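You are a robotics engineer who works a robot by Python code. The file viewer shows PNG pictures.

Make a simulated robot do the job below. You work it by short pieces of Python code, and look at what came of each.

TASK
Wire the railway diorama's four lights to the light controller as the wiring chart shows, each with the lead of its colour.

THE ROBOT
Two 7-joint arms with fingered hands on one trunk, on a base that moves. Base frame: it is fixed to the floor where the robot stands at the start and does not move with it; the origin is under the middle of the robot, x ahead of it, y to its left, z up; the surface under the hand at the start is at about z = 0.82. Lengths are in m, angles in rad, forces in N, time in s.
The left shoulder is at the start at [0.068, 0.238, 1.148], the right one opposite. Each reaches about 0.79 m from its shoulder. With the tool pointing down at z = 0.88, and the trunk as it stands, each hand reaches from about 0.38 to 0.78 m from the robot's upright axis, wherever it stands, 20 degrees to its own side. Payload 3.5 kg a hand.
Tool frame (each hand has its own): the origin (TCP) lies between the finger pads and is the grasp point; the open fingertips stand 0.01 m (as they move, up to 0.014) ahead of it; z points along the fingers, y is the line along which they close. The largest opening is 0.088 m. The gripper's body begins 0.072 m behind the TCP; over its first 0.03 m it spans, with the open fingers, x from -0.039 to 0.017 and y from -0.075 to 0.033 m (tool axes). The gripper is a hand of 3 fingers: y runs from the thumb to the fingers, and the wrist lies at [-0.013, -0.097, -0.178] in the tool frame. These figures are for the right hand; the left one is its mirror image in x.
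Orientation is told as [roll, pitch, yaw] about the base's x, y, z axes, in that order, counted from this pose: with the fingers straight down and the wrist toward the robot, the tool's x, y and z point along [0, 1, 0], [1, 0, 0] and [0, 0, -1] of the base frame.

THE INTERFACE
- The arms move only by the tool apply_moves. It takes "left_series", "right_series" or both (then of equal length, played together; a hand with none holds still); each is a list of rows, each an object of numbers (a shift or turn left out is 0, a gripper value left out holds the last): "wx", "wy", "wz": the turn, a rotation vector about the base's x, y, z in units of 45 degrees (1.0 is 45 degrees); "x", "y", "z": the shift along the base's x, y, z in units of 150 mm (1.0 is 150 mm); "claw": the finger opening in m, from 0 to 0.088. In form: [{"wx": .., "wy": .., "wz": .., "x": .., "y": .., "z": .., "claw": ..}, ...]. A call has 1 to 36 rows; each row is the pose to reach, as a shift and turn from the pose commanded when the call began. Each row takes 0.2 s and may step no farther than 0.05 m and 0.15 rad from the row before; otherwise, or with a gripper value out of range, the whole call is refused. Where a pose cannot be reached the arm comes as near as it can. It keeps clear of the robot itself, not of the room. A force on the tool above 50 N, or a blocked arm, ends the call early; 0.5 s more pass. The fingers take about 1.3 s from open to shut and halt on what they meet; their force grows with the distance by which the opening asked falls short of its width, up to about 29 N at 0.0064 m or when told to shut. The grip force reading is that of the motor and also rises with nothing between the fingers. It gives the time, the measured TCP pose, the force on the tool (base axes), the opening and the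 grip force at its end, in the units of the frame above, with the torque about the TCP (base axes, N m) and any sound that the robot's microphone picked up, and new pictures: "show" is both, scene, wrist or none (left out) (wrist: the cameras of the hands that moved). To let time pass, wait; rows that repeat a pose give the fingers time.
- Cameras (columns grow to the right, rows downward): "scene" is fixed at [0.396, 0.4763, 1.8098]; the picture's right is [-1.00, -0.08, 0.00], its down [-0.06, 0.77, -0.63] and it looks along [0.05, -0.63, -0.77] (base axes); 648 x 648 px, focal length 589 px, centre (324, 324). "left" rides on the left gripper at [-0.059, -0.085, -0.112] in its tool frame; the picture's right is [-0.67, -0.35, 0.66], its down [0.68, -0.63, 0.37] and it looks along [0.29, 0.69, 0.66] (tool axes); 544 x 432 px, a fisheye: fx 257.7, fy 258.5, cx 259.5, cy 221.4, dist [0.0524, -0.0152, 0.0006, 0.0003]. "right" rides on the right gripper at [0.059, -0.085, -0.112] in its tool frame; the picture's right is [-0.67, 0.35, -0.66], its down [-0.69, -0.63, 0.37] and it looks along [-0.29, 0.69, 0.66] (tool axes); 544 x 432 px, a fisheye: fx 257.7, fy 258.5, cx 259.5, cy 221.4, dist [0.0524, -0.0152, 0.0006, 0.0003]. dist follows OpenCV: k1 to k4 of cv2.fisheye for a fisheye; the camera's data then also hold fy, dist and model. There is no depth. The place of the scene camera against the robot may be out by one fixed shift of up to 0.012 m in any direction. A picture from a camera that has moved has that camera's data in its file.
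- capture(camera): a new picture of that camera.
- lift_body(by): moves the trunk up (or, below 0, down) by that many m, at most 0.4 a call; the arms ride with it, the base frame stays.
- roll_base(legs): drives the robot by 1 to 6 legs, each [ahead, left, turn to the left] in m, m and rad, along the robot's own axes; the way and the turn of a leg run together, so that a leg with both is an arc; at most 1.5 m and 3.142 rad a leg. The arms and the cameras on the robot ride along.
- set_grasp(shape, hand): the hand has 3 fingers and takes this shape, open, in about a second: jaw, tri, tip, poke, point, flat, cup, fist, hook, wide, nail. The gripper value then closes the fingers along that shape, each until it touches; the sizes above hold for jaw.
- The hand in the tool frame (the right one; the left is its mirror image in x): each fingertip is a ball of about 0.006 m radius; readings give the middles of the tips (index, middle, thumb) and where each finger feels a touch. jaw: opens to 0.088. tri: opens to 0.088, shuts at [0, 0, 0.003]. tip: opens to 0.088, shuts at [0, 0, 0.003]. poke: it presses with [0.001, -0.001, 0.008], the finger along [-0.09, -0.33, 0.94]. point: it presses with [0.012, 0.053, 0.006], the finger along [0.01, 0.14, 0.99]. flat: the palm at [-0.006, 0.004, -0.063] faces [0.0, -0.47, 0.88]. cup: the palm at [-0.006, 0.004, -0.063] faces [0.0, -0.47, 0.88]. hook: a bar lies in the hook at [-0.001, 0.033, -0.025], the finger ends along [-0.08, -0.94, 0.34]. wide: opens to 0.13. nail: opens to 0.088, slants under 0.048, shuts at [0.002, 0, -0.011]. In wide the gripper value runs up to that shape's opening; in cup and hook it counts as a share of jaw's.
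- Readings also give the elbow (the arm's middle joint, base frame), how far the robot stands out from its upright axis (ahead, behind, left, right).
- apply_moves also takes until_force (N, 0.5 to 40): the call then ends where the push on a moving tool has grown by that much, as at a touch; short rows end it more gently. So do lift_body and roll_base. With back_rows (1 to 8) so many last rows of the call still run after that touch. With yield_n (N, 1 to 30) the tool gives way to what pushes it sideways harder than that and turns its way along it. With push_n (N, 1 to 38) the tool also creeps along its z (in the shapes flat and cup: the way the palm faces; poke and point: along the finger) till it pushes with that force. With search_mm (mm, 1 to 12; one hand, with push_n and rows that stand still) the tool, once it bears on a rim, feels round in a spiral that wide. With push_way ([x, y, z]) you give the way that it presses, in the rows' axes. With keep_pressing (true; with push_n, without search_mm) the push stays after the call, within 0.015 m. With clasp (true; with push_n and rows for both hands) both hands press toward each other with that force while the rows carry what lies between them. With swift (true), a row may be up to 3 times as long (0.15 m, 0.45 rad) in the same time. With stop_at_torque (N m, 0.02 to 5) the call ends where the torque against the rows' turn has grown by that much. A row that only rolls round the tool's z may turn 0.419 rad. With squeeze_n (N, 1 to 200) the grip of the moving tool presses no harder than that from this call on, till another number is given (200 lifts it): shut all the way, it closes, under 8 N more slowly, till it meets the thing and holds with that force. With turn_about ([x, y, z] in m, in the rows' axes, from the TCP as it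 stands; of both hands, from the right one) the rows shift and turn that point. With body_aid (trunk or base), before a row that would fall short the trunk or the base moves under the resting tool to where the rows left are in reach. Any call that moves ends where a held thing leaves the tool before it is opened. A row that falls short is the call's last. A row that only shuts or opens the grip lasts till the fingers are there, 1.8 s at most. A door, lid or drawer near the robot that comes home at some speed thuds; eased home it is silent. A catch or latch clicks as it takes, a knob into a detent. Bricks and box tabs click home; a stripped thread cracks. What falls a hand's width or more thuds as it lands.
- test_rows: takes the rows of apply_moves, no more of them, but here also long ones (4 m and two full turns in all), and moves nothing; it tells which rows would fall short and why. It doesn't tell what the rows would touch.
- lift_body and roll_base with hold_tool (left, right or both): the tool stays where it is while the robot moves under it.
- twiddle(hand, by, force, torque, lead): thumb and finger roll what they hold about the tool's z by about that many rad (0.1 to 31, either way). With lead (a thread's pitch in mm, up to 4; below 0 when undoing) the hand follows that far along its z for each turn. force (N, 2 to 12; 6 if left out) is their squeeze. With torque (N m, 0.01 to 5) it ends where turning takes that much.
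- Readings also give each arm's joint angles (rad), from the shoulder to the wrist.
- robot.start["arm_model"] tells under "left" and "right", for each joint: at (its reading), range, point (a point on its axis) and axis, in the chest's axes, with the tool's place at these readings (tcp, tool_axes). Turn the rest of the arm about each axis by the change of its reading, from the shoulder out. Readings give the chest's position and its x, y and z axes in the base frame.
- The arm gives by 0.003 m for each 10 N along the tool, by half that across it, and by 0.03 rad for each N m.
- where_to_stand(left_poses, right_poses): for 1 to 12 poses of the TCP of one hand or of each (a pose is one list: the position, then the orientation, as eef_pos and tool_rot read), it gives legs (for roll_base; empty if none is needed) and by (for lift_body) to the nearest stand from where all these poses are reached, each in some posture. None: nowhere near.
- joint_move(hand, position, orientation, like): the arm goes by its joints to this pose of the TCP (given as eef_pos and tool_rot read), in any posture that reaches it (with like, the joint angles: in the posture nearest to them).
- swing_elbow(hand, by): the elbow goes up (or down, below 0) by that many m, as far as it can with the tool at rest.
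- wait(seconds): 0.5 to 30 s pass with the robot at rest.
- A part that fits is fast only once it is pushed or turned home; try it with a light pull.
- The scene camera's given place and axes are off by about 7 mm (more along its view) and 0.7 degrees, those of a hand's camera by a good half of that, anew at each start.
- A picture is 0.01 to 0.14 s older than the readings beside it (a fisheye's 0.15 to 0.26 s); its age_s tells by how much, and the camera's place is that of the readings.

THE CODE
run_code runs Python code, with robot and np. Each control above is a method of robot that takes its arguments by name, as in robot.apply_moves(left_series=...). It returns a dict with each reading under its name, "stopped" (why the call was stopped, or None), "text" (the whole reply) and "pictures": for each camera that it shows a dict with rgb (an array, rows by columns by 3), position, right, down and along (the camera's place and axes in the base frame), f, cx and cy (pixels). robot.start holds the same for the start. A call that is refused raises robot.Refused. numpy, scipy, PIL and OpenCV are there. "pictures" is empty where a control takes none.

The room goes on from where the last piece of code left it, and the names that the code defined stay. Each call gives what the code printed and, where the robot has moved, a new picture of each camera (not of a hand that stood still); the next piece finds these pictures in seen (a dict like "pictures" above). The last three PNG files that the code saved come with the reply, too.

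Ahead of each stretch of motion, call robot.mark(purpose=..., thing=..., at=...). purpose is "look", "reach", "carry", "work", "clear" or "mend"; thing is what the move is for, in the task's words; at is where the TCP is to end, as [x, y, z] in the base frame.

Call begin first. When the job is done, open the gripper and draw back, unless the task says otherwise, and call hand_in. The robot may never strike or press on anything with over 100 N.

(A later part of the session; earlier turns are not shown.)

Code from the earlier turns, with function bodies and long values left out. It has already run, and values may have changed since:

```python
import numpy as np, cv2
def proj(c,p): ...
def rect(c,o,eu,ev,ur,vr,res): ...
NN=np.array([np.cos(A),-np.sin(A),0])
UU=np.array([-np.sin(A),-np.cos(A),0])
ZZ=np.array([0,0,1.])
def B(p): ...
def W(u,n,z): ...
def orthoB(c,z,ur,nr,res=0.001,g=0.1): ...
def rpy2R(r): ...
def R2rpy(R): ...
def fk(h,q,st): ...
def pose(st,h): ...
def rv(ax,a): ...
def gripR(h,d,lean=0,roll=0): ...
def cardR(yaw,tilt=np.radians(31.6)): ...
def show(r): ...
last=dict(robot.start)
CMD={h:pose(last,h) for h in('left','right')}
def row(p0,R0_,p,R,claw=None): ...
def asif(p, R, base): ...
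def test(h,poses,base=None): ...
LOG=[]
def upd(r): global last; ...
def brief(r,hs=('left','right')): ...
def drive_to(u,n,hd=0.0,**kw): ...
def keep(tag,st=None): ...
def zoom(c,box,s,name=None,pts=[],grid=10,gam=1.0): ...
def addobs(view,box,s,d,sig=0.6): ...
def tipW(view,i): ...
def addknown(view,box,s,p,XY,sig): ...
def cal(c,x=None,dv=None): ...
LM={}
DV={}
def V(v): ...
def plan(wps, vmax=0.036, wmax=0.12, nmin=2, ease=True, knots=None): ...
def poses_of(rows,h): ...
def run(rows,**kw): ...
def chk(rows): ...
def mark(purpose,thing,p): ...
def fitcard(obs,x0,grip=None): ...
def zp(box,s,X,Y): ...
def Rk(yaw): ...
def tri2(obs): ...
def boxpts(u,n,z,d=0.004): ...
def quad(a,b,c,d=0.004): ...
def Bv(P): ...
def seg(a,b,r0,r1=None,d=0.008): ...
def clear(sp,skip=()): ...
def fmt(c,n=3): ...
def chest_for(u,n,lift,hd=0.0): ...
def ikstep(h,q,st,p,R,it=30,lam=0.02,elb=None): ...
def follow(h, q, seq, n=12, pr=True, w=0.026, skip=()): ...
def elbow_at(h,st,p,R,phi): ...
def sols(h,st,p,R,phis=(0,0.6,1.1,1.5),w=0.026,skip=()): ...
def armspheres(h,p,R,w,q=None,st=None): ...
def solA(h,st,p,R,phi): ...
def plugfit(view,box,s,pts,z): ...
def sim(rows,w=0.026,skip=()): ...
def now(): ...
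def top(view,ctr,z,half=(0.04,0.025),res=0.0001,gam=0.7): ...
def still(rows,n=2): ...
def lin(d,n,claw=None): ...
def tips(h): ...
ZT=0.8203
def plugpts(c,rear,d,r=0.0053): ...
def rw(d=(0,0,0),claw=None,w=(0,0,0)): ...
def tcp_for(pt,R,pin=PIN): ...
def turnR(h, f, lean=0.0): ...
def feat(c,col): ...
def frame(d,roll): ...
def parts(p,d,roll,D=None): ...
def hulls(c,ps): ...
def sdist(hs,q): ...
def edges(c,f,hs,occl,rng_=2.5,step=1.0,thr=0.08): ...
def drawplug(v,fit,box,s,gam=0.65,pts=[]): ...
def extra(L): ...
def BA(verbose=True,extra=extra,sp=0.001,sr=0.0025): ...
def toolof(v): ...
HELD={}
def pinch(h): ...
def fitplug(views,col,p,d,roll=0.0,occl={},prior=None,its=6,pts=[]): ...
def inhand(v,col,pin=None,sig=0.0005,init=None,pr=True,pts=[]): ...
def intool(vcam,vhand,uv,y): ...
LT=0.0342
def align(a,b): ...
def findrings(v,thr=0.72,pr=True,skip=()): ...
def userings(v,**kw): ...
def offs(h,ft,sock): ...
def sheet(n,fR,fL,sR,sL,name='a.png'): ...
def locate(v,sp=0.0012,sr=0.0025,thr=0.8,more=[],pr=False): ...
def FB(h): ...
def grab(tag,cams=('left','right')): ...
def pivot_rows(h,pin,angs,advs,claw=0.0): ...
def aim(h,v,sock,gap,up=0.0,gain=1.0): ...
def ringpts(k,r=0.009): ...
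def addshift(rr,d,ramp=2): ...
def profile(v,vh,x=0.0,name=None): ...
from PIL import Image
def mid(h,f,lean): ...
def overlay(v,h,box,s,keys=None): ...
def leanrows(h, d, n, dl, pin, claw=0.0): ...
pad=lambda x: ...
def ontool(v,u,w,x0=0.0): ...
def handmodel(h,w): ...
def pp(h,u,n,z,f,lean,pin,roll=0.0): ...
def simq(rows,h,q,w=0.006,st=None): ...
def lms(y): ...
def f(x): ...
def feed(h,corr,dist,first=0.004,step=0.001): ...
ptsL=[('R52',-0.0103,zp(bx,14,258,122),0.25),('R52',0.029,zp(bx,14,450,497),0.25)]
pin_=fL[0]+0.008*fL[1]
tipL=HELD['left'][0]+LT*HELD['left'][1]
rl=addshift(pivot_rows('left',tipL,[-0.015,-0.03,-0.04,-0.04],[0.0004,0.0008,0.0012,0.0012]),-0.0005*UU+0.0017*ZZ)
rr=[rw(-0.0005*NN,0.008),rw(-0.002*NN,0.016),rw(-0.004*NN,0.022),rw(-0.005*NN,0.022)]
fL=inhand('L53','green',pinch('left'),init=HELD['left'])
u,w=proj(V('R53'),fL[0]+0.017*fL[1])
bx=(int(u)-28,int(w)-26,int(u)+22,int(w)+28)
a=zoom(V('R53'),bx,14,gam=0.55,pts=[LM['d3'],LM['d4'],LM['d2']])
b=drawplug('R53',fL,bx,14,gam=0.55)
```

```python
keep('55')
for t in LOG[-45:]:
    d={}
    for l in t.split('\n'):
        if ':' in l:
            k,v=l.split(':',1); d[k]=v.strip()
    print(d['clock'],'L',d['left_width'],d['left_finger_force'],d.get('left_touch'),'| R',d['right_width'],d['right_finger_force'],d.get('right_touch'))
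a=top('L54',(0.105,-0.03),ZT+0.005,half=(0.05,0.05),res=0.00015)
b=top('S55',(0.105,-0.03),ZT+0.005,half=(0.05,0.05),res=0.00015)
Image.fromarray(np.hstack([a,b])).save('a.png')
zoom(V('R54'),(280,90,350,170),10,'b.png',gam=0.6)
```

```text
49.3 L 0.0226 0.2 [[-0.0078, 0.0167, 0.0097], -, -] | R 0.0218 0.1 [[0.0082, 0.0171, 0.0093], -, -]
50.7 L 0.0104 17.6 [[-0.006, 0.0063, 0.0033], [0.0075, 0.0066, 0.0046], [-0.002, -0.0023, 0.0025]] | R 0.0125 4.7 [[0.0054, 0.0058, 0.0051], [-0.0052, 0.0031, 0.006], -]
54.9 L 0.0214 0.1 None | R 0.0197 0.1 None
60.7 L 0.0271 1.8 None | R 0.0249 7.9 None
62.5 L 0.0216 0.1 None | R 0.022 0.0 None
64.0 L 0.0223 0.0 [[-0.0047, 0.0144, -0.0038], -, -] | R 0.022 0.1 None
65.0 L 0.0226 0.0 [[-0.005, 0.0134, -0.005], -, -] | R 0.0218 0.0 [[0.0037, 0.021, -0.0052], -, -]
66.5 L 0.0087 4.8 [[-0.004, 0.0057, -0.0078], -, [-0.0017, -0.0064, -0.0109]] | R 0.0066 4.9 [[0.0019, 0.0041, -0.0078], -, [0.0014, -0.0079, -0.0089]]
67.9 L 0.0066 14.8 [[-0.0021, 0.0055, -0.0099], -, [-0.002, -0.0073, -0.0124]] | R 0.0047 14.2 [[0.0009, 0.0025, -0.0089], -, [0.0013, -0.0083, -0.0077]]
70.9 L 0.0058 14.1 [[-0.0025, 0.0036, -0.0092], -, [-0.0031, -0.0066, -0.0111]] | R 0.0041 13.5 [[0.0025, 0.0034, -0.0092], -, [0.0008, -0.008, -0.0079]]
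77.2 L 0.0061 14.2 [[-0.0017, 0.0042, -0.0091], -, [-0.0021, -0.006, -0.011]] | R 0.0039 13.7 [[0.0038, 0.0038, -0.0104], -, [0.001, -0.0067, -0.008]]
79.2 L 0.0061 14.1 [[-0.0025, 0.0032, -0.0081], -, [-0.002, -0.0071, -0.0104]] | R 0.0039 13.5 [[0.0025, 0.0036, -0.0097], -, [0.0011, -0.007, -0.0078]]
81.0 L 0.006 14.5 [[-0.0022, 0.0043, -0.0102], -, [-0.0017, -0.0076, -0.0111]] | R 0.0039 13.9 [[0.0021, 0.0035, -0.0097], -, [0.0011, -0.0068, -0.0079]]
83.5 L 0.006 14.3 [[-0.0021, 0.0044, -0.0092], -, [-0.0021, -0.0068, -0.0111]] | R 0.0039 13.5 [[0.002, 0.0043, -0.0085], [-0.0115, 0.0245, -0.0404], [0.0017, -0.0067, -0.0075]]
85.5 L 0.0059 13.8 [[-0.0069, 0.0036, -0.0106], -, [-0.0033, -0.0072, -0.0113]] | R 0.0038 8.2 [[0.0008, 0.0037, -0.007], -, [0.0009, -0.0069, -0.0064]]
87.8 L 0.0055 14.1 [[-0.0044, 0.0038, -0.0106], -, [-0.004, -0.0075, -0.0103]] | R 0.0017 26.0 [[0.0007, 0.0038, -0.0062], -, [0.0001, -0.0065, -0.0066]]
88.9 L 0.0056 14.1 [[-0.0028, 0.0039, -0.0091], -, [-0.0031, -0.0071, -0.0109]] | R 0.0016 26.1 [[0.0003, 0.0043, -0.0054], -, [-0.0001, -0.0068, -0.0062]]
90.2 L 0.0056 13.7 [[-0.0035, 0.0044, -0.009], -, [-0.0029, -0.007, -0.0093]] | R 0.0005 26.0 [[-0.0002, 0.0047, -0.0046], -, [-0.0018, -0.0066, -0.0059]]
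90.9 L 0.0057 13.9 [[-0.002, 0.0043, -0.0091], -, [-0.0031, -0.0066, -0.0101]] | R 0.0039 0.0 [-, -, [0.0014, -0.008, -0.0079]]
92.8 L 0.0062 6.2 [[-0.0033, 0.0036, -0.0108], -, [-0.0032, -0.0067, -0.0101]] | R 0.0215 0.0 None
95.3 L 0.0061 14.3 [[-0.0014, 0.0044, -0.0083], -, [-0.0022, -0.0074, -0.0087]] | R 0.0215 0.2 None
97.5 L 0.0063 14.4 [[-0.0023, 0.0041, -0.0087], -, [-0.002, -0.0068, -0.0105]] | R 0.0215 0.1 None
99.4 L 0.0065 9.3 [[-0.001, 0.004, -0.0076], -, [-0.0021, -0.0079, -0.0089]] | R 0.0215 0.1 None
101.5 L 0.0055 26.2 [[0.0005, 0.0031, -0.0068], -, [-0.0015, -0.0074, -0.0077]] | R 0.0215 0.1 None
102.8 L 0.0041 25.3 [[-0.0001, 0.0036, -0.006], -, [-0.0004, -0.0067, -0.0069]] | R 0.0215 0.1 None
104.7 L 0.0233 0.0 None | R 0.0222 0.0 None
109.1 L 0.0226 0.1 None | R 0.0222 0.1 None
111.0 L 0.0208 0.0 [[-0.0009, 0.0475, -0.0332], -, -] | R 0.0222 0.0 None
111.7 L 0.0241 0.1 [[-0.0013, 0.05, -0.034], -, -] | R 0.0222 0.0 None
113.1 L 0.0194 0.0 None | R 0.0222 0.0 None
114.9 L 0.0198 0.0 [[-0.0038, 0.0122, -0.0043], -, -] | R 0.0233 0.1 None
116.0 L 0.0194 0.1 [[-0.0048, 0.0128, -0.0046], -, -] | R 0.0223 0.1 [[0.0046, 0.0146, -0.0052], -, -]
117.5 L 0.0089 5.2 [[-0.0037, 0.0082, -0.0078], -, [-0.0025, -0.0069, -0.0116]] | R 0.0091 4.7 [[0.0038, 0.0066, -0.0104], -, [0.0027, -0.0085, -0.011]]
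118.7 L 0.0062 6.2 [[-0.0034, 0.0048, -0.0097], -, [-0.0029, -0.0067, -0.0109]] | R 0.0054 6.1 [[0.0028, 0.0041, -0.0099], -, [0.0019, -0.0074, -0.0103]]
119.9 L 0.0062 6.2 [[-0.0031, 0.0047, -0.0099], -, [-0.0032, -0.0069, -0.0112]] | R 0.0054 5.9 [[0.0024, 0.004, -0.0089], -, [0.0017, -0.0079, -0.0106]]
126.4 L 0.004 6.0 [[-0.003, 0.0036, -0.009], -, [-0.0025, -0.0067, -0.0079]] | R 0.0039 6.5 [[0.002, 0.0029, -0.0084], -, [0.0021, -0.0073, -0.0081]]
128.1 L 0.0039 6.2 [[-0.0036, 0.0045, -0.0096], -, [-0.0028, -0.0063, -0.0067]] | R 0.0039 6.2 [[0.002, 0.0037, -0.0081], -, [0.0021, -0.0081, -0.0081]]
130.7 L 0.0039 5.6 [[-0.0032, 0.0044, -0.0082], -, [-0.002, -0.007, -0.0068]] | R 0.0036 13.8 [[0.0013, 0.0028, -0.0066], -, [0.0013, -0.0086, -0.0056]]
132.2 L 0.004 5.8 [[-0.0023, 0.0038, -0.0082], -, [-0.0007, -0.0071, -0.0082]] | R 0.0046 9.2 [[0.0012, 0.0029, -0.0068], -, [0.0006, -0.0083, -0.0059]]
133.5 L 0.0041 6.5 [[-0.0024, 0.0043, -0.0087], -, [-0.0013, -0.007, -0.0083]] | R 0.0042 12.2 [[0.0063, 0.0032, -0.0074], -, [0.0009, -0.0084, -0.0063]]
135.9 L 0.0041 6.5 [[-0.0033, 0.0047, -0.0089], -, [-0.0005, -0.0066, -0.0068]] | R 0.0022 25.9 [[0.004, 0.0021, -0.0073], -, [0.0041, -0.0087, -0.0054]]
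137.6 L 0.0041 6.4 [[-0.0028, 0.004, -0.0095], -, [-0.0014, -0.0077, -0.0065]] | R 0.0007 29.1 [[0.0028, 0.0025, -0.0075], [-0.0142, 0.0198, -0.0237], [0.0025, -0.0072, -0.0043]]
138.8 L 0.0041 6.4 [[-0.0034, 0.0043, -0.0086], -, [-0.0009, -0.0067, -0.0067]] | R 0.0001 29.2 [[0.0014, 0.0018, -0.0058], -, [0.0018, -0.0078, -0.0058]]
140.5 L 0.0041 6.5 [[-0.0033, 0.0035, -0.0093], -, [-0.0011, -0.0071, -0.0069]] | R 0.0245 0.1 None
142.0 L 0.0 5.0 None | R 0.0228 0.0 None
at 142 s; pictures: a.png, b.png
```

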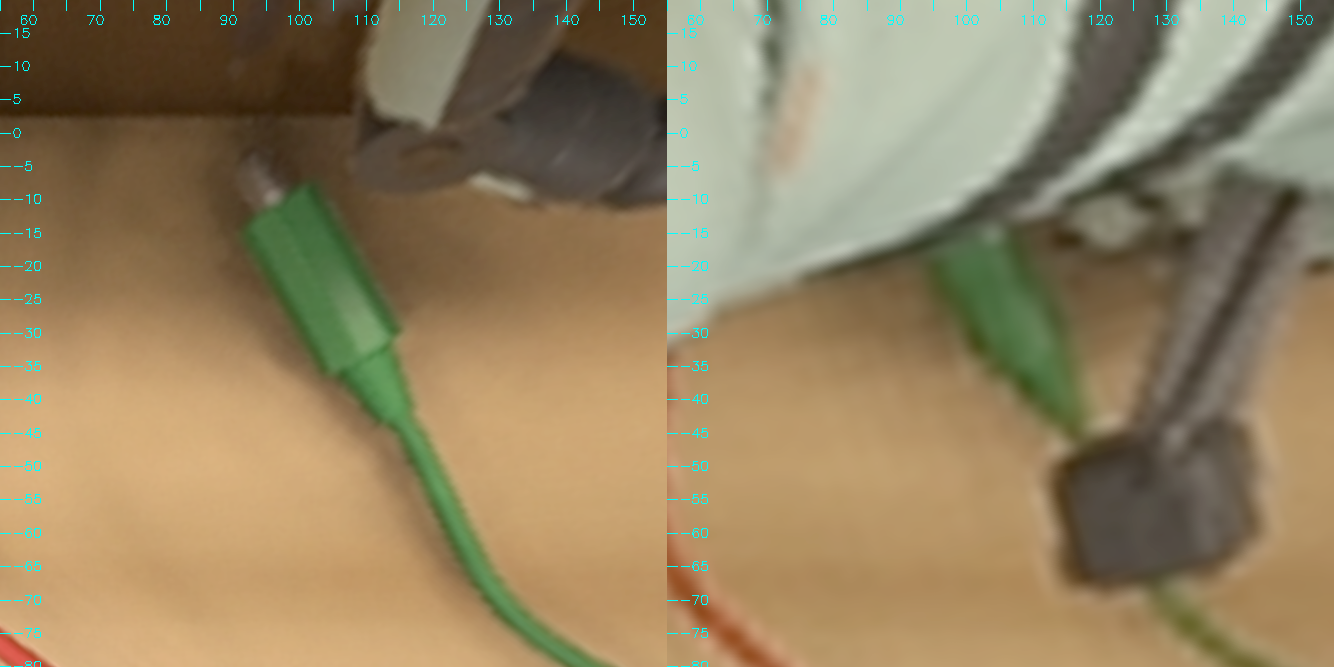

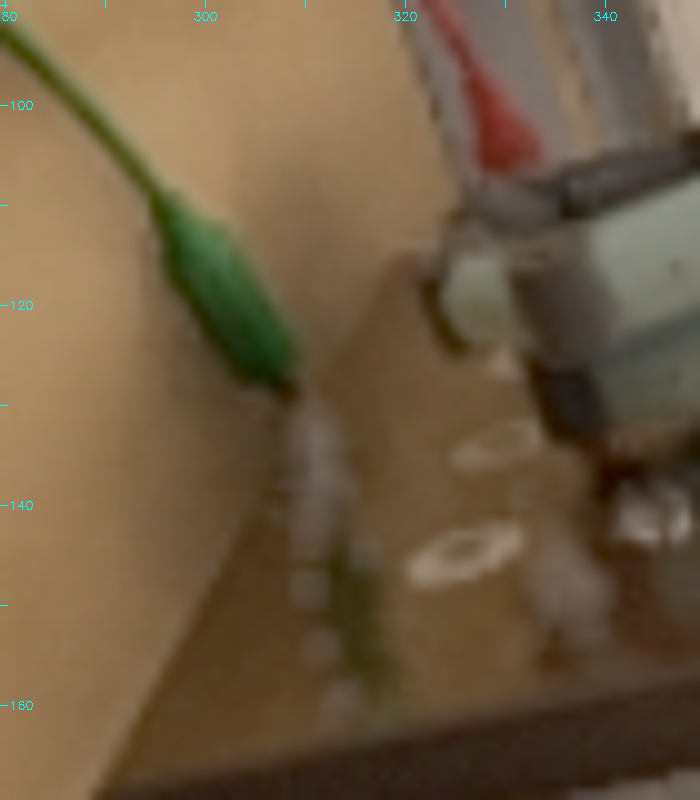

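```python
import linecache
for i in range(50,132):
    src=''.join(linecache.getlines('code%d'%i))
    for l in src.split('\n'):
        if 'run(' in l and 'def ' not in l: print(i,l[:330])
print([t for t in LOG if 'squeez' in t][:3])
```

```text
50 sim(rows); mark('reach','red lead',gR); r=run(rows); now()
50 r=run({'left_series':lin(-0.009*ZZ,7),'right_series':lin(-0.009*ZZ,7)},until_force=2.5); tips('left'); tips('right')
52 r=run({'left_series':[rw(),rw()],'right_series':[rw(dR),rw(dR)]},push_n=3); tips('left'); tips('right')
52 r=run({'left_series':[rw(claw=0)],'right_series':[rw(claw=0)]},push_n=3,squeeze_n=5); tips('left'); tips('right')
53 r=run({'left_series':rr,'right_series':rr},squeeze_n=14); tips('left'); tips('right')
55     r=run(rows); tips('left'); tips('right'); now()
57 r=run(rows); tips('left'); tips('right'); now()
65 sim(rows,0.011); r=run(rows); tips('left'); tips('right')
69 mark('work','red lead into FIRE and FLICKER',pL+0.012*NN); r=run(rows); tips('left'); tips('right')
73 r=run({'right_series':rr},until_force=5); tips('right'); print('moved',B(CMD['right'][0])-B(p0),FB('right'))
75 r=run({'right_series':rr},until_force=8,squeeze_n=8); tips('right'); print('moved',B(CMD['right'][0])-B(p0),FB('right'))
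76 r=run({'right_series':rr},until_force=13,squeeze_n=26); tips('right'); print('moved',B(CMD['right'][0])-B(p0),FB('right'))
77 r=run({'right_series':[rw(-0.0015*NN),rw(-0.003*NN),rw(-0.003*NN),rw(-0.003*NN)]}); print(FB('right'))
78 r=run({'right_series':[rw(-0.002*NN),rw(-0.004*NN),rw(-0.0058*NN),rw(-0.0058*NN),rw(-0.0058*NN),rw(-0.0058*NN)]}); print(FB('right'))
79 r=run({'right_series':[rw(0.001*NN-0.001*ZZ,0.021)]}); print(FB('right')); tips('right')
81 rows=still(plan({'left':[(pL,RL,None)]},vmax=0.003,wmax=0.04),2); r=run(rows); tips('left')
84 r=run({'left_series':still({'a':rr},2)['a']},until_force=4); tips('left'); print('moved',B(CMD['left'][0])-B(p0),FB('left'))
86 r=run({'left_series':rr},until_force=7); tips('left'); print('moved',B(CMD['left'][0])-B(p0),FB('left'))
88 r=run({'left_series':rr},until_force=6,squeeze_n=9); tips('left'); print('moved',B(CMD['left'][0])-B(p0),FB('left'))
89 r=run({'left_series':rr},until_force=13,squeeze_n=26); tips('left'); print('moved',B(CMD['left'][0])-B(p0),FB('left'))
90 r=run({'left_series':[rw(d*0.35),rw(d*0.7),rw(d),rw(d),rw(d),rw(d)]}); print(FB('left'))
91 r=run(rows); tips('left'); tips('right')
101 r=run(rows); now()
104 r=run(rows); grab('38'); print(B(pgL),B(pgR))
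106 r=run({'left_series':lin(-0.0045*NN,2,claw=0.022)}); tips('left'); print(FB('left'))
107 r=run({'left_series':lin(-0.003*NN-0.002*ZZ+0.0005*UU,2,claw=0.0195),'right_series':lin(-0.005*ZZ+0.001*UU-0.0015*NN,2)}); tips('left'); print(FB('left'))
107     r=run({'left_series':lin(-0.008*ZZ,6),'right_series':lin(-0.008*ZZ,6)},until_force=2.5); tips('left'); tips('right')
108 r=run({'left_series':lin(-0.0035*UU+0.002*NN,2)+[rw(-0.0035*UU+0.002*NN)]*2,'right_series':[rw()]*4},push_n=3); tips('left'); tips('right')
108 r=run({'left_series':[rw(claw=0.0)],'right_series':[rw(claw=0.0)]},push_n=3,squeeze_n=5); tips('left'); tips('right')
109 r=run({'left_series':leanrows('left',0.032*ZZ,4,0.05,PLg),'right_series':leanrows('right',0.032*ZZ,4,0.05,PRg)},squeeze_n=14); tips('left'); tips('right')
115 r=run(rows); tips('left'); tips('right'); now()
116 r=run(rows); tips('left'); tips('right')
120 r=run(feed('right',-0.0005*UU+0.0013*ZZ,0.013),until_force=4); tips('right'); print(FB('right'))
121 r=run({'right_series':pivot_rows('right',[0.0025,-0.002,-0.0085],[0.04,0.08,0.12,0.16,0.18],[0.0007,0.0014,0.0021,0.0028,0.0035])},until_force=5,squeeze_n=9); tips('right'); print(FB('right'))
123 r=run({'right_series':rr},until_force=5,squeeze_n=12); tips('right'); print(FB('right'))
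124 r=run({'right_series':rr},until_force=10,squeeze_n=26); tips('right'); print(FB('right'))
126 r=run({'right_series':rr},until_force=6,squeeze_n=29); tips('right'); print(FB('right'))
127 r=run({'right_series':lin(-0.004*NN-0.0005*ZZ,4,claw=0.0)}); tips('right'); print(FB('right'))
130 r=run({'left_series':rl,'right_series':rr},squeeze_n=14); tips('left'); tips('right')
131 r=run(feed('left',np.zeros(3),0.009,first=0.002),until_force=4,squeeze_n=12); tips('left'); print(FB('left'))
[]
at 142 s; pictures: none, as the robot has not moved
```

```python
ft=fitplug(['L54'],'green',W(0.1095,-0.033,ZT+0.0055),-0.49*UU+0.87*NN,0.0,{},lambda p,d,r:np.r_[(p[2]-ZT-0.0055)/0.0002,d[2]/0.01])
print(B(ft[0]),[round(ft[1]@e,3) for e in (UU,NN,ZZ)],ft[2],ft[5])
dG=ft[1]-ft[1][2]*ZZ; gG=ft[0]+0.0075*dG; gG[2]=ZT+0.006
RG=gripR('left',dG,0.3,0.0); pG=tcp_for(gG,RG,[-0.003,-0.001,-0.0108])-DV['L54'][:3]*0.7
print(B(gG),B(pG))
rows=plan({'left':[(pG+0.019*ZZ-0.002*NN,RG,0.021),(pG+0.009*ZZ,RG,0.021)]},vmax=0.008,wmax=0.1); chk(rows); sim(rows,0.021)
q=simq(rows,'left',last['left_joint angles'],0.021); print(fmt(clear(armspheres('left',pG,RG,0.021,q,last)),4))
Image.fromarray(drawplug('L54',ft,(260,235,340,325),8)).save('a.png')
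```

```text
[ 0.1088 -0.0333  0.8258] [np.float64(-0.506), np.float64(0.862), np.float64(0.001)] 0.021572268338696188 0.3877932562861524
[ 0.105  -0.0268  0.8263] [ 0.1036 -0.0201  0.8168]
11 rows: ['every row is in reach']
left q [ 1.59  0.66 -1.77  1.96  0.79 -1.01  1.29] err 0.0000 elb [-0.212 -0.104  1.137] path fing/dio 1 end fing/dio 3 palm/dio 12 flange/dio 47
left q [ 1.59  0.66 -1.77  1.96  0.79 -1.01  1.29] q6 range [-1.01 -0.34] err 0.0000 elb [-0.212 -0.104  1.137] path palm/dio 4 end fing/dio 3 palm/dio 12 flange/dio 47
fing/dio 3 palm/dio 12 palm/table 40 flange/dio 42
at 142 s; pictures: scene, a.png
```

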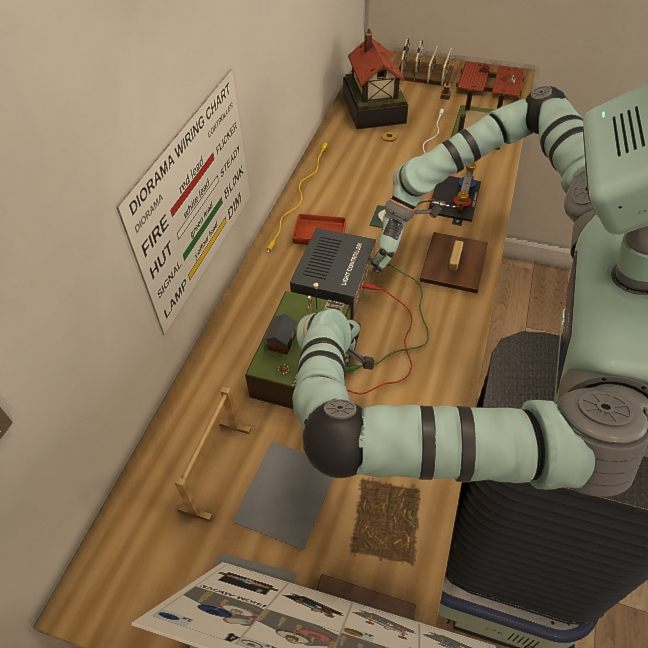

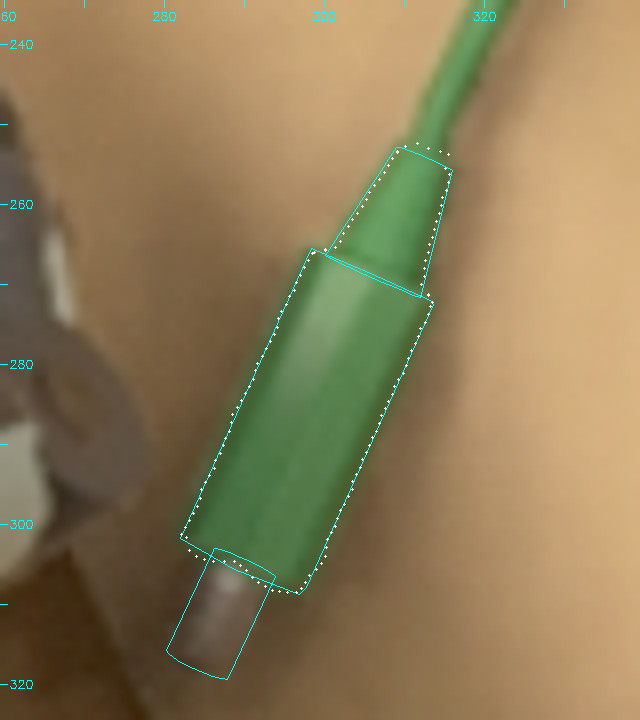

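```python
dG2=-np.sin(0.47)*UU+np.cos(0.47)*NN
RG=gripR('left',dG2,0.32,0.0); pG=tcp_for(gG,RG,[-0.003,-0.001,-0.0108])-DV['L54'][:3]*0.8
Rm=gripR('left',-np.sin(0.25)*UU+np.cos(0.25)*NN,0.2,0.0)
rows=plan({'left':[(pG+0.024*ZZ-0.005*NN+0.005*UU,Rm,0.021),(pG+0.016*ZZ-0.001*NN,RG,0.021),(pG+0.008*ZZ,RG,0.021)]},vmax=0.008,wmax=0.11); sim(rows,0.021)
mark('mend','green lead',pG)
r=run(rows); tips('left')
grab('56',('left',)); locate('L56')
p,R=toolof('L56'); tp=[p+R@np.array(t) for t in last['left_fingertips']]; print([np.round(B(t),4) for t in tp],'mid',B((tp[0]+tp[2])/2),'goal',B(gG))
Image.fromarray(top('L56',(0.105,-0.027),ZT+0.005,half=(0.035,0.035),res=0.0001)).save('a.png')
```

```text
left q [ 1.53  0.68 -1.71  1.96  0.79 -1.    1.16] err 0.0000 elb [-0.221 -0.107  1.122] path fing/dio 3 end fing/dio 5 palm/dio 14 flange/dio 45
t 144.2 stopped: None | base [ 0.096  -0.4696] -0.003 chest [-0.009, -0.0972, 1.1433]
  left B [ 0.1045 -0.0199  0.8264] rot [0.317, 0.0, -1.334] F [0.3, 0.7, -0.1] T [-0.01, 0.03, -0.03] w 0.0209 g 0.0 elb [-0.2238 -0.1087  1.1204] q [1.522, 0.682, -1.7, 1.981, 0.799, -1.023, 1.166]
  >> left joints allow a turn about the tool's z of: [0.524, -1.92]
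   left tips [[-0.0019, 0.0164, -0.0097], [0.0068, -0.0024, -0.0396], [-0.0011, -0.0179, -0.0113]] touch None
L56 ['c1'] dv [ 0.7  0.   1.5 -0.7  0.1  0.4] res [-0.  0.]
[array([ 0.1211, -0.0161,  0.8366]), array([ 0.1048, -0.0256,  0.8677]), array([ 0.0904, -0.0314,  0.8383])] mid [ 0.1057 -0.0238  0.8374] goal [ 0.105  -0.0268  0.8263]
at 144 s; pictures: scene, left, a.png
```

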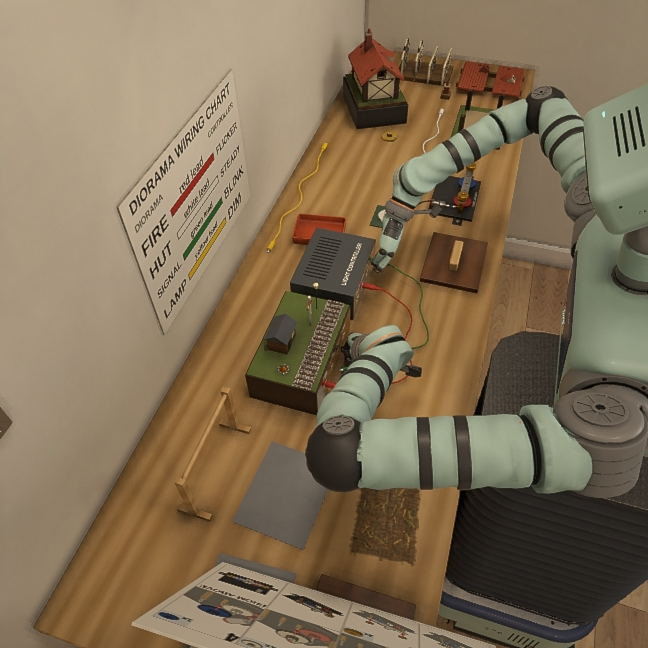

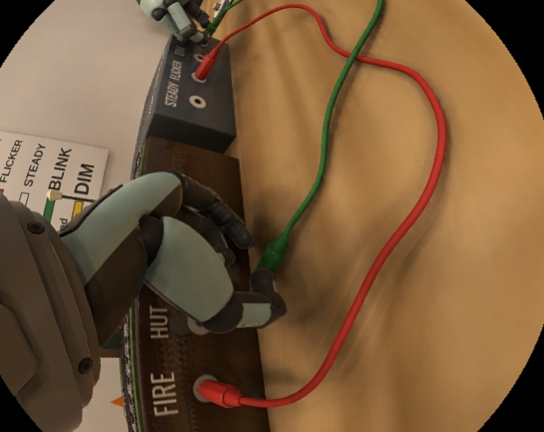

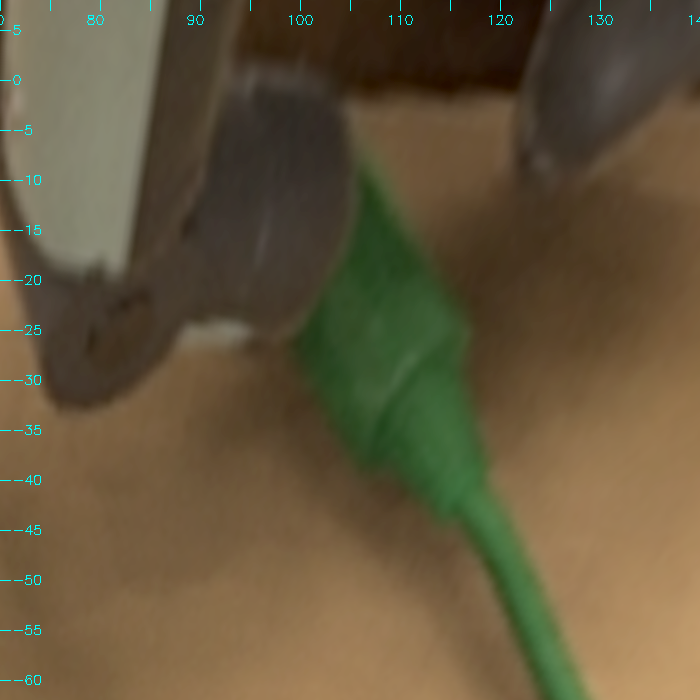

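```python
yv=CMD['left'][1][:,1]
rr=addshift(lin(-0.012*ZZ,8),-0.0015*dG+0.001*yv)
r=run({'left_series':rr},until_force=2.5); tips('left')
r=run({'left_series':[rw()]*3},push_n=4,push_way=[0,0,-1]); tips('left')
r=run({'left_series':[rw(claw=0.0)]},push_n=4,push_way=[0,0,-1],squeeze_n=5); tips('left')
grab('57',('left',))
zoom(V('L57'),(200,200,340,340),5,'a.png',gam=0.7)
```

```text
t 146.4 stopped: stopped in row 8 (left hand): the force on the tool changed by as much as was asked; the commanded pose now lies on the row's line, as far along as the tool got | base [ 0.096  -0.4696] -0.003 chest [-0.0092, -0.0971, 1.1435]
  left B [ 0.1063 -0.0205  0.8166] rot [0.317, 0.0, -1.334] F [0.4, 0.9, 1.3] T [-0.04, 0.02, 0.03] w 0.0209 g 0.0 elb [-0.2236 -0.1048  1.1209] q [1.511, 0.668, -1.717, 1.962, 0.77, -1.011, 1.178]
  >> left joints allow a turn about the tool's z of: [0.524, -1.92]
  >> stopped in row 8 (left hand): the force on the tool changed by as much as was asked; the commanded pose now lies on the row's line, as far along as the tool got
   left tips [[-0.0017, 0.0156, -0.0104], [0.0068, -0.0024, -0.0396], [-0.0011, -0.0179, -0.0113]] touch [[-0.0044, 0.0131, -0.0049], None, None]
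t 147.2 stopped: None | base [ 0.096  -0.4696] -0.003 chest [-0.0082, -0.0972, 1.1439]
  left B [ 0.1063 -0.0203  0.8167] rot [0.317, -0.002, -1.334] F [-0.1, -0.1, 3.9] T [-0.04, 0.05, 0.03] w 0.0211 g 0.1 elb [-0.2236 -0.1048  1.1209] q [1.51, 0.668, -1.716, 1.96, 0.768, -1.007, 1.176]
  >> left joints allow a turn about the tool's z of: [0.524, -2.094]
   left tips [[-0.0017, 0.0156, -0.0104], [0.0068, -0.0024, -0.0396], [-0.0011, -0.0179, -0.0113]] touch [[-0.0048, 0.0127, -0.0048], None, None]
t 148.2 stopped: None | base [ 0.096  -0.4696] -0.003 chest [-0.0077, -0.0974, 1.1438]
  left B [ 0.1049 -0.0209  0.8164] rot [0.317, 0.0, -1.334] F [0.1, -0.1, 1.2] T [0.0, -0.02, -0.01] w 0.0113 g 5.3 elb [-0.22   -0.1085  1.116 ] q [1.51, 0.668, -1.717, 1.962, 0.768, -1.009, 1.178]
  >> left joints allow a turn about the tool's z of: [0.524, -2.094]
   left tips [[-0.0035, 0.0088, -0.0126], [0.007, -0.0024, -0.0413], [-0.0016, -0.012, -0.0127]] touch [[-0.0035, 0.0048, -0.009], None, [-0.0021, -0.007, -0.0105]]
at 148 s; pictures: scene, left, a.png
```

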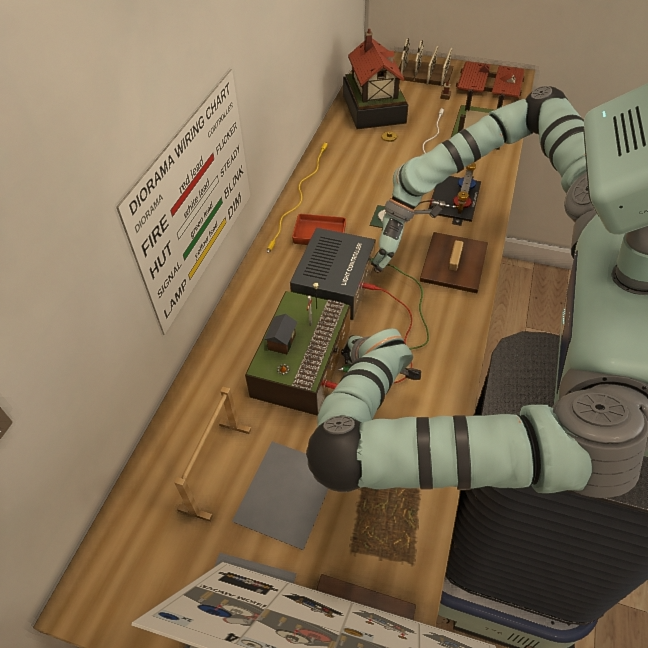

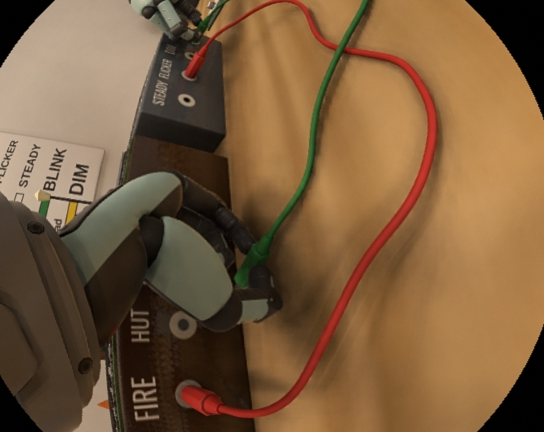

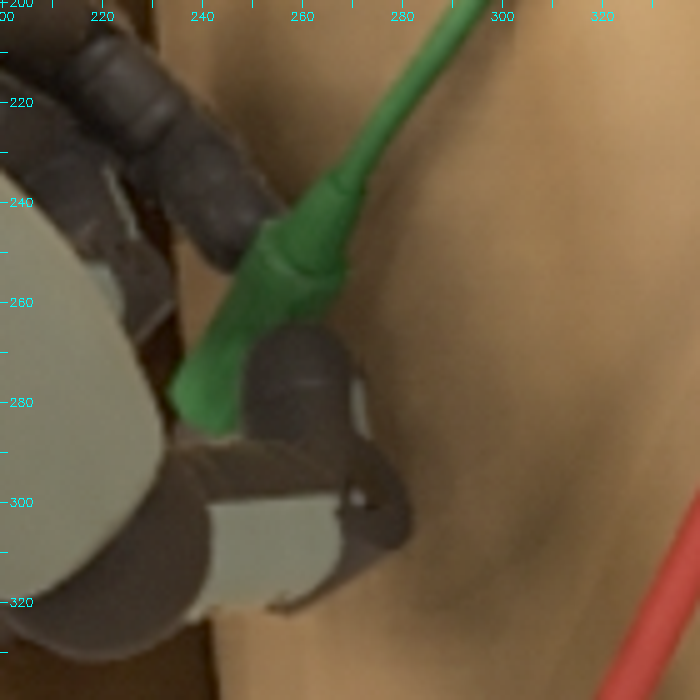

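```python
r=run({'left_series':[rw()]*4},push_n=7,push_way=[0,0,-1]); tips('left')
r=run({'left_series':[rw(claw=0.0)]*2},push_n=5,push_way=[0,0,-1],squeeze_n=14); tips('left')
grab('58',('left',))
zoom(V('L58'),(200,200,340,340),5,'a.png',gam=0.7)
```

```text
t 149.2 stopped: None | base [ 0.096  -0.4696] -0.003 chest [-0.0081, -0.097, 1.1439]
  left B [ 0.1053 -0.0207  0.8167] rot [0.317, -0.001, -1.332] F [1.9, 0.3, 6.8] T [-0.05, 0.03, 0.05] w 0.0092 g 5.5 elb [-0.22   -0.1085  1.116 ] q [1.508, 0.667, -1.716, 1.958, 0.768, -1.009, 1.178]
  >> left joints allow a turn about the tool's z of: [0.524, -2.094]
   left tips [[-0.0033, 0.0074, -0.011], [0.0065, -0.0027, -0.0476], [-0.0016, -0.012, -0.0127]] touch [[-0.0039, 0.0063, -0.0085], None, [-0.0033, -0.0083, -0.0098]]
t 150.2 stopped: None | base [ 0.096  -0.4696] -0.003 chest [-0.0084, -0.0973, 1.1438]
  left B [ 0.1051 -0.021   0.8165] rot [0.317, -0.004, -1.334] F [0.6, 0.4, 4.6] T [-0.04, 0.0, 0.0] w 0.0082 g 14.4 elb [-0.22   -0.1085  1.116 ] q [1.508, 0.668, -1.716, 1.96, 0.766, -1.007, 1.176]
  >> left joints allow a turn about the tool's z of: [0.524, -2.094]
   left tips [[-0.0033, 0.0074, -0.011], [0.0067, -0.0018, -0.0493], [-0.0002, -0.0109, -0.0136]] touch [[-0.0026, 0.0043, -0.0085], None, [-0.0002, -0.0065, -0.0118]]
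at 150 s; pictures: scene, left, a.png
```

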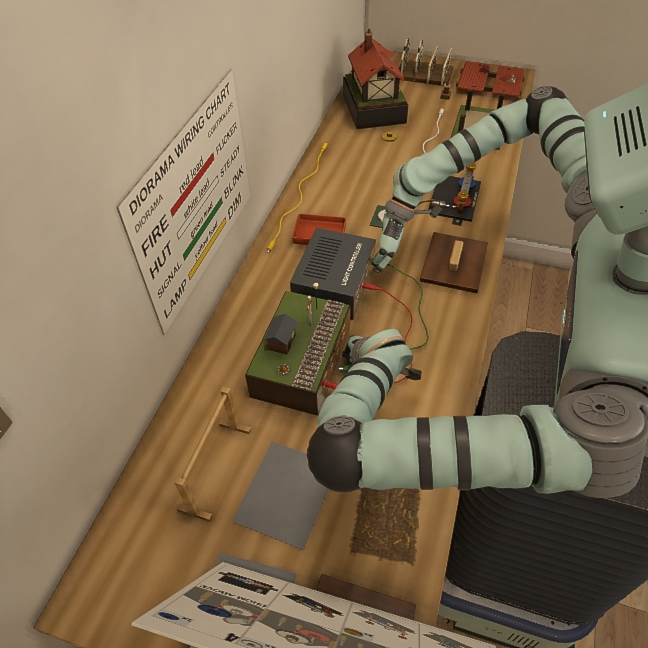

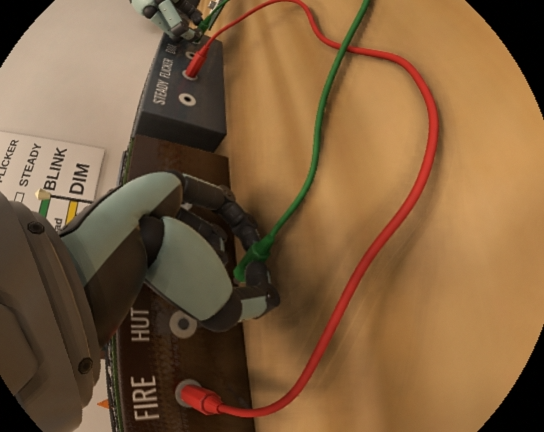

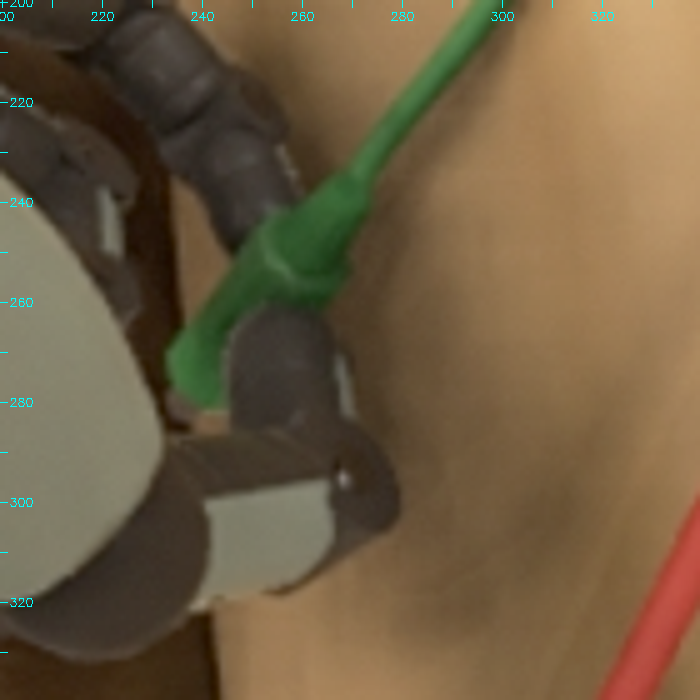

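```python
locate('L58')
fL=inhand('L58','green',pinch('left'),init=(np.array([-0.009,-0.001,-0.012]),np.array([0.95,0.05,0.31])))
pl,Rl=aim('left','L58','d3',0.008,up=-0.03)
p0,R0_=CMD['left']
rows=plan({'left':[(p0+0.014*ZZ-0.001*NN,R0_,None),(pl,Rl,None)]},vmax=0.008,wmax=0.1,knots=np.array([0,2.0,7.0])); sim(rows,0.008); print(B(pl),R2rpy(Rl))
mark('carry','green lead',pl)
r=run(rows); tips('left')
grab('59')
locate('L59',pr=False); locate('R59',pr=False)
fL=inhand('L59','green',pinch('left'),init=HELD['left']); offs('left',fL,'d3')
u,w=proj(V('R59'),fL[0]+0.017*fL[1]); bx=(int(u)-28,int(w)-26,int(u)+22,int(w)+28); print(bx)
a=drawplug('R59',fL,bx,14,gam=0.55,pts=[LM['d3'],LM['d4']]); b=drawplug('L59',fL,(215,225,305,322),7.8,gam=0.55,pts=[LM['d3']])
Image.fromarray(np.hstack([a,b[:756]])).save('a.png')
```

```text
L58 ['c1'] dv [-0.6 -0.3  0.4 -0.2 -0.1 -0.3] res [-0. -0.]
L58 rear [ -9.1  -1.9 -13.4] dir [0.933 0.162 0.321] tip [22.8  3.6 -2.4] roll 0.77 rms 0.74 n 105 | B dir [-0.301  0.954 -0.014] B tip [ 0.0993 -0.0012  0.8263]
left q [ 1.67  0.74 -1.8   1.95  0.88 -0.63  0.76] err 0.0000 elb [-0.225 -0.106  1.166] path fing/dio 6 end fing/dio 17 palm/dio 24 flange/dio 51
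[ 0.1133 -0.0242  0.85  ] [ 0.2998 -0.008  -1.6394]
t 152.0 stopped: None | base [ 0.096  -0.4696] -0.003 chest [-0.0083, -0.0976, 1.1446]
  left B [ 0.1148 -0.0241  0.849 ] rot [0.305, -0.004, -1.637] F [0.7, 0.6, -0.1] T [0.01, 0.0, 0.01] w 0.0073 g 6.2 elb [-0.2257 -0.1064  1.1638] q [1.653, 0.735, -1.78, 1.965, 0.887, -0.661, 0.768]
  >> left joints allow a turn about the tool's z of: [0.349, -2.269]
   left tips [[-0.0033, 0.0074, -0.011], [0.007, -0.0006, -0.0497], [-0.0035, -0.0126, -0.0114]] touch [[-0.0032, 0.0044, -0.0115], None, [-0.0032, -0.0084, -0.0116]]
L59 ['d2', 'c1'] dv [ 1.   1.3 -1.3 -0.9  0.3  1.3] res [ 0.1 -0.  -0.1  0.1]
R59 ['d4', 'c1'] dv [ 1.  -0.8 -0.4 -0.2  0.1 -1. ] res [ 0.   0.1 -0.   0. ]
L59 rear [-10.1  -1.9 -12.6] dir [ 0.967 -0.089  0.239] tip [22.9 -5.  -4.4] roll 0.01 rms 0.49 n 94 | B dir [-0.254  0.965  0.061] B tip [ 0.1049 -0.004   0.8588]
left tip - socket (u,n,z) mm [-8.9 -8.7 -0.6] dir [-0.254  0.061]
(295, 90, 345, 144)
at 152 s; pictures: scene, left, a.png
```

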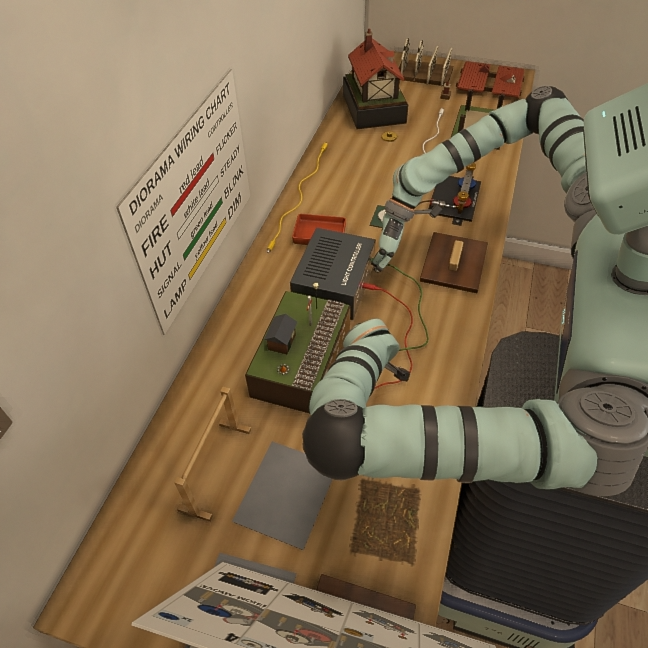

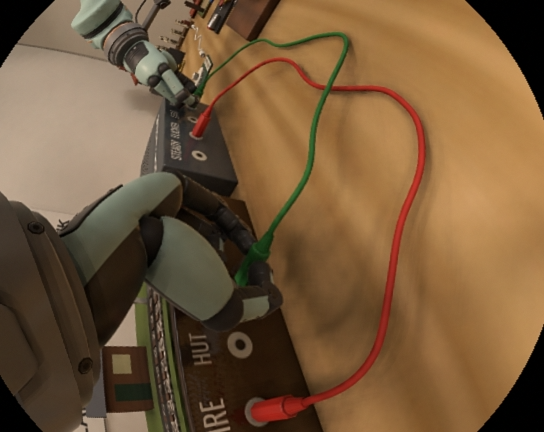

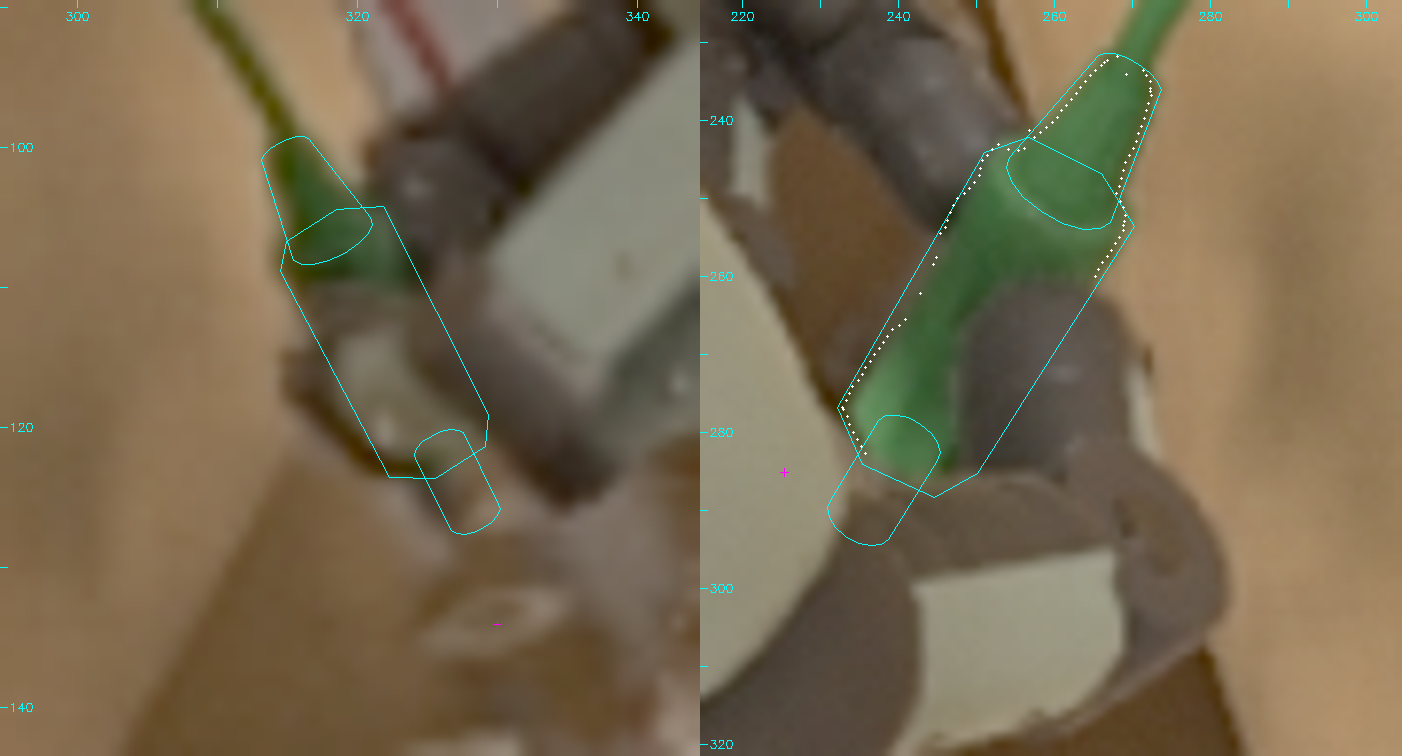

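```python
pl,Rl=aim('left','L59','d3',0.0045,up=0.03,gain=1.05)
rows=plan({'left':[(pl,Rl,None)]},vmax=0.004,wmax=0.07); sim(rows,0.008); print(B(pl),R2rpy(Rl))
r=run(rows); tips('left')
def lookL(n,sock,col,cross=None,nb=None):
    global fL,bx
    if cross is None:
        grab(n); locate('L'+n); locate('R'+n)
        fL=inhand('L'+n,col,pinch('left'),init=HELD['left'])
    else:
        pts=[('R'+n,s,zp(bx,14,X,Y),0.25) for s,X,Y in cross]
        fL=inhand('L'+n,col,pinch('left'),sig=0.0015,init=HELD['left'],pts=pts)
    offs('left',fL,sock); print('  pinch - axis',np.round((B(fL[0]+0.008*fL[1])-B(LM[sock]))*1000,1))
    if cross is None:
        u,w=proj(V('R'+n),fL[0]+0.017*fL[1]); bx=(int(u)-27,int(w)-26,int(u)+23,int(w)+28)
    a=drawplug('R'+n,fL,bx,14,gam=0.55,pts=[LM[k] for k in('d1','d2','d3','d4')]); b=drawplug('L'+n,fL,(215,225,305,322),7.8,gam=0.55,pts=[LM[sock]])
    Image.fromarray(np.hstack([a,b[:756]])).save('a.png')
lookL('60','d3','green')
```

```text
left q [ 1.92  0.64 -2.1   1.83  1.14 -0.14  0.27] err 0.0000 elb [-0.18  -0.103  1.225] path fing/dio 17 end fing/dio 20 palm/dio 23 flange/dio 40
[ 0.1182 -0.0218  0.8503] [ 0.2709  0.0051 -1.9062]
t 153.2 stopped: None | base [ 0.096  -0.4696] -0.003 chest [-0.0084, -0.0977, 1.1446]
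  left B [ 0.117  -0.0209  0.8489] rot [0.27, 0.004, -1.905] F [-0.7, 0.1, -0.1] T [-0.01, 0.01, -0.02] w 0.0072 g 6.0 elb [-0.1871 -0.1033  1.2248] q [1.908, 0.649, -2.086, 1.845, 1.133, -0.155, 0.279]
  >> left joints allow a turn about the tool's z of: [0.0, -2.443]
   left tips [[-0.004, 0.0082, -0.0105], [0.007, -0.0006, -0.0497], [-0.0035, -0.0126, -0.0114]] touch [[-0.0025, 0.004, -0.0103], None, [-0.003, -0.0081, -0.0103]]
L60 ['d2'] dv [-0.2  1.1 -1.9 -0.2  0.1  0.2] res [0. 0.]
R60 ['d4', 'c1'] dv [ 1.1 -1.  -0.7 -0.1  0.1 -1.3] res [ 0.   0.1 -0.1 -0. ]
L60 rear [ -9.4  -1.2 -12. ] dir [ 0.968 -0.109  0.227] tip [23.7 -4.9 -4.3] roll -0.12 rms 0.58 n 99 | B dir [-0.007  0.999  0.04 ] B tip [0.1134 0.0008 0.8575]
left tip - socket (u,n,z) mm [-0.4 -3.9 -1.9] dir [-0.007  0.04 ]
  pinch - axis [ -0.2 -30.1  -2.9]
at 153 s; pictures: scene, left, a.png
```

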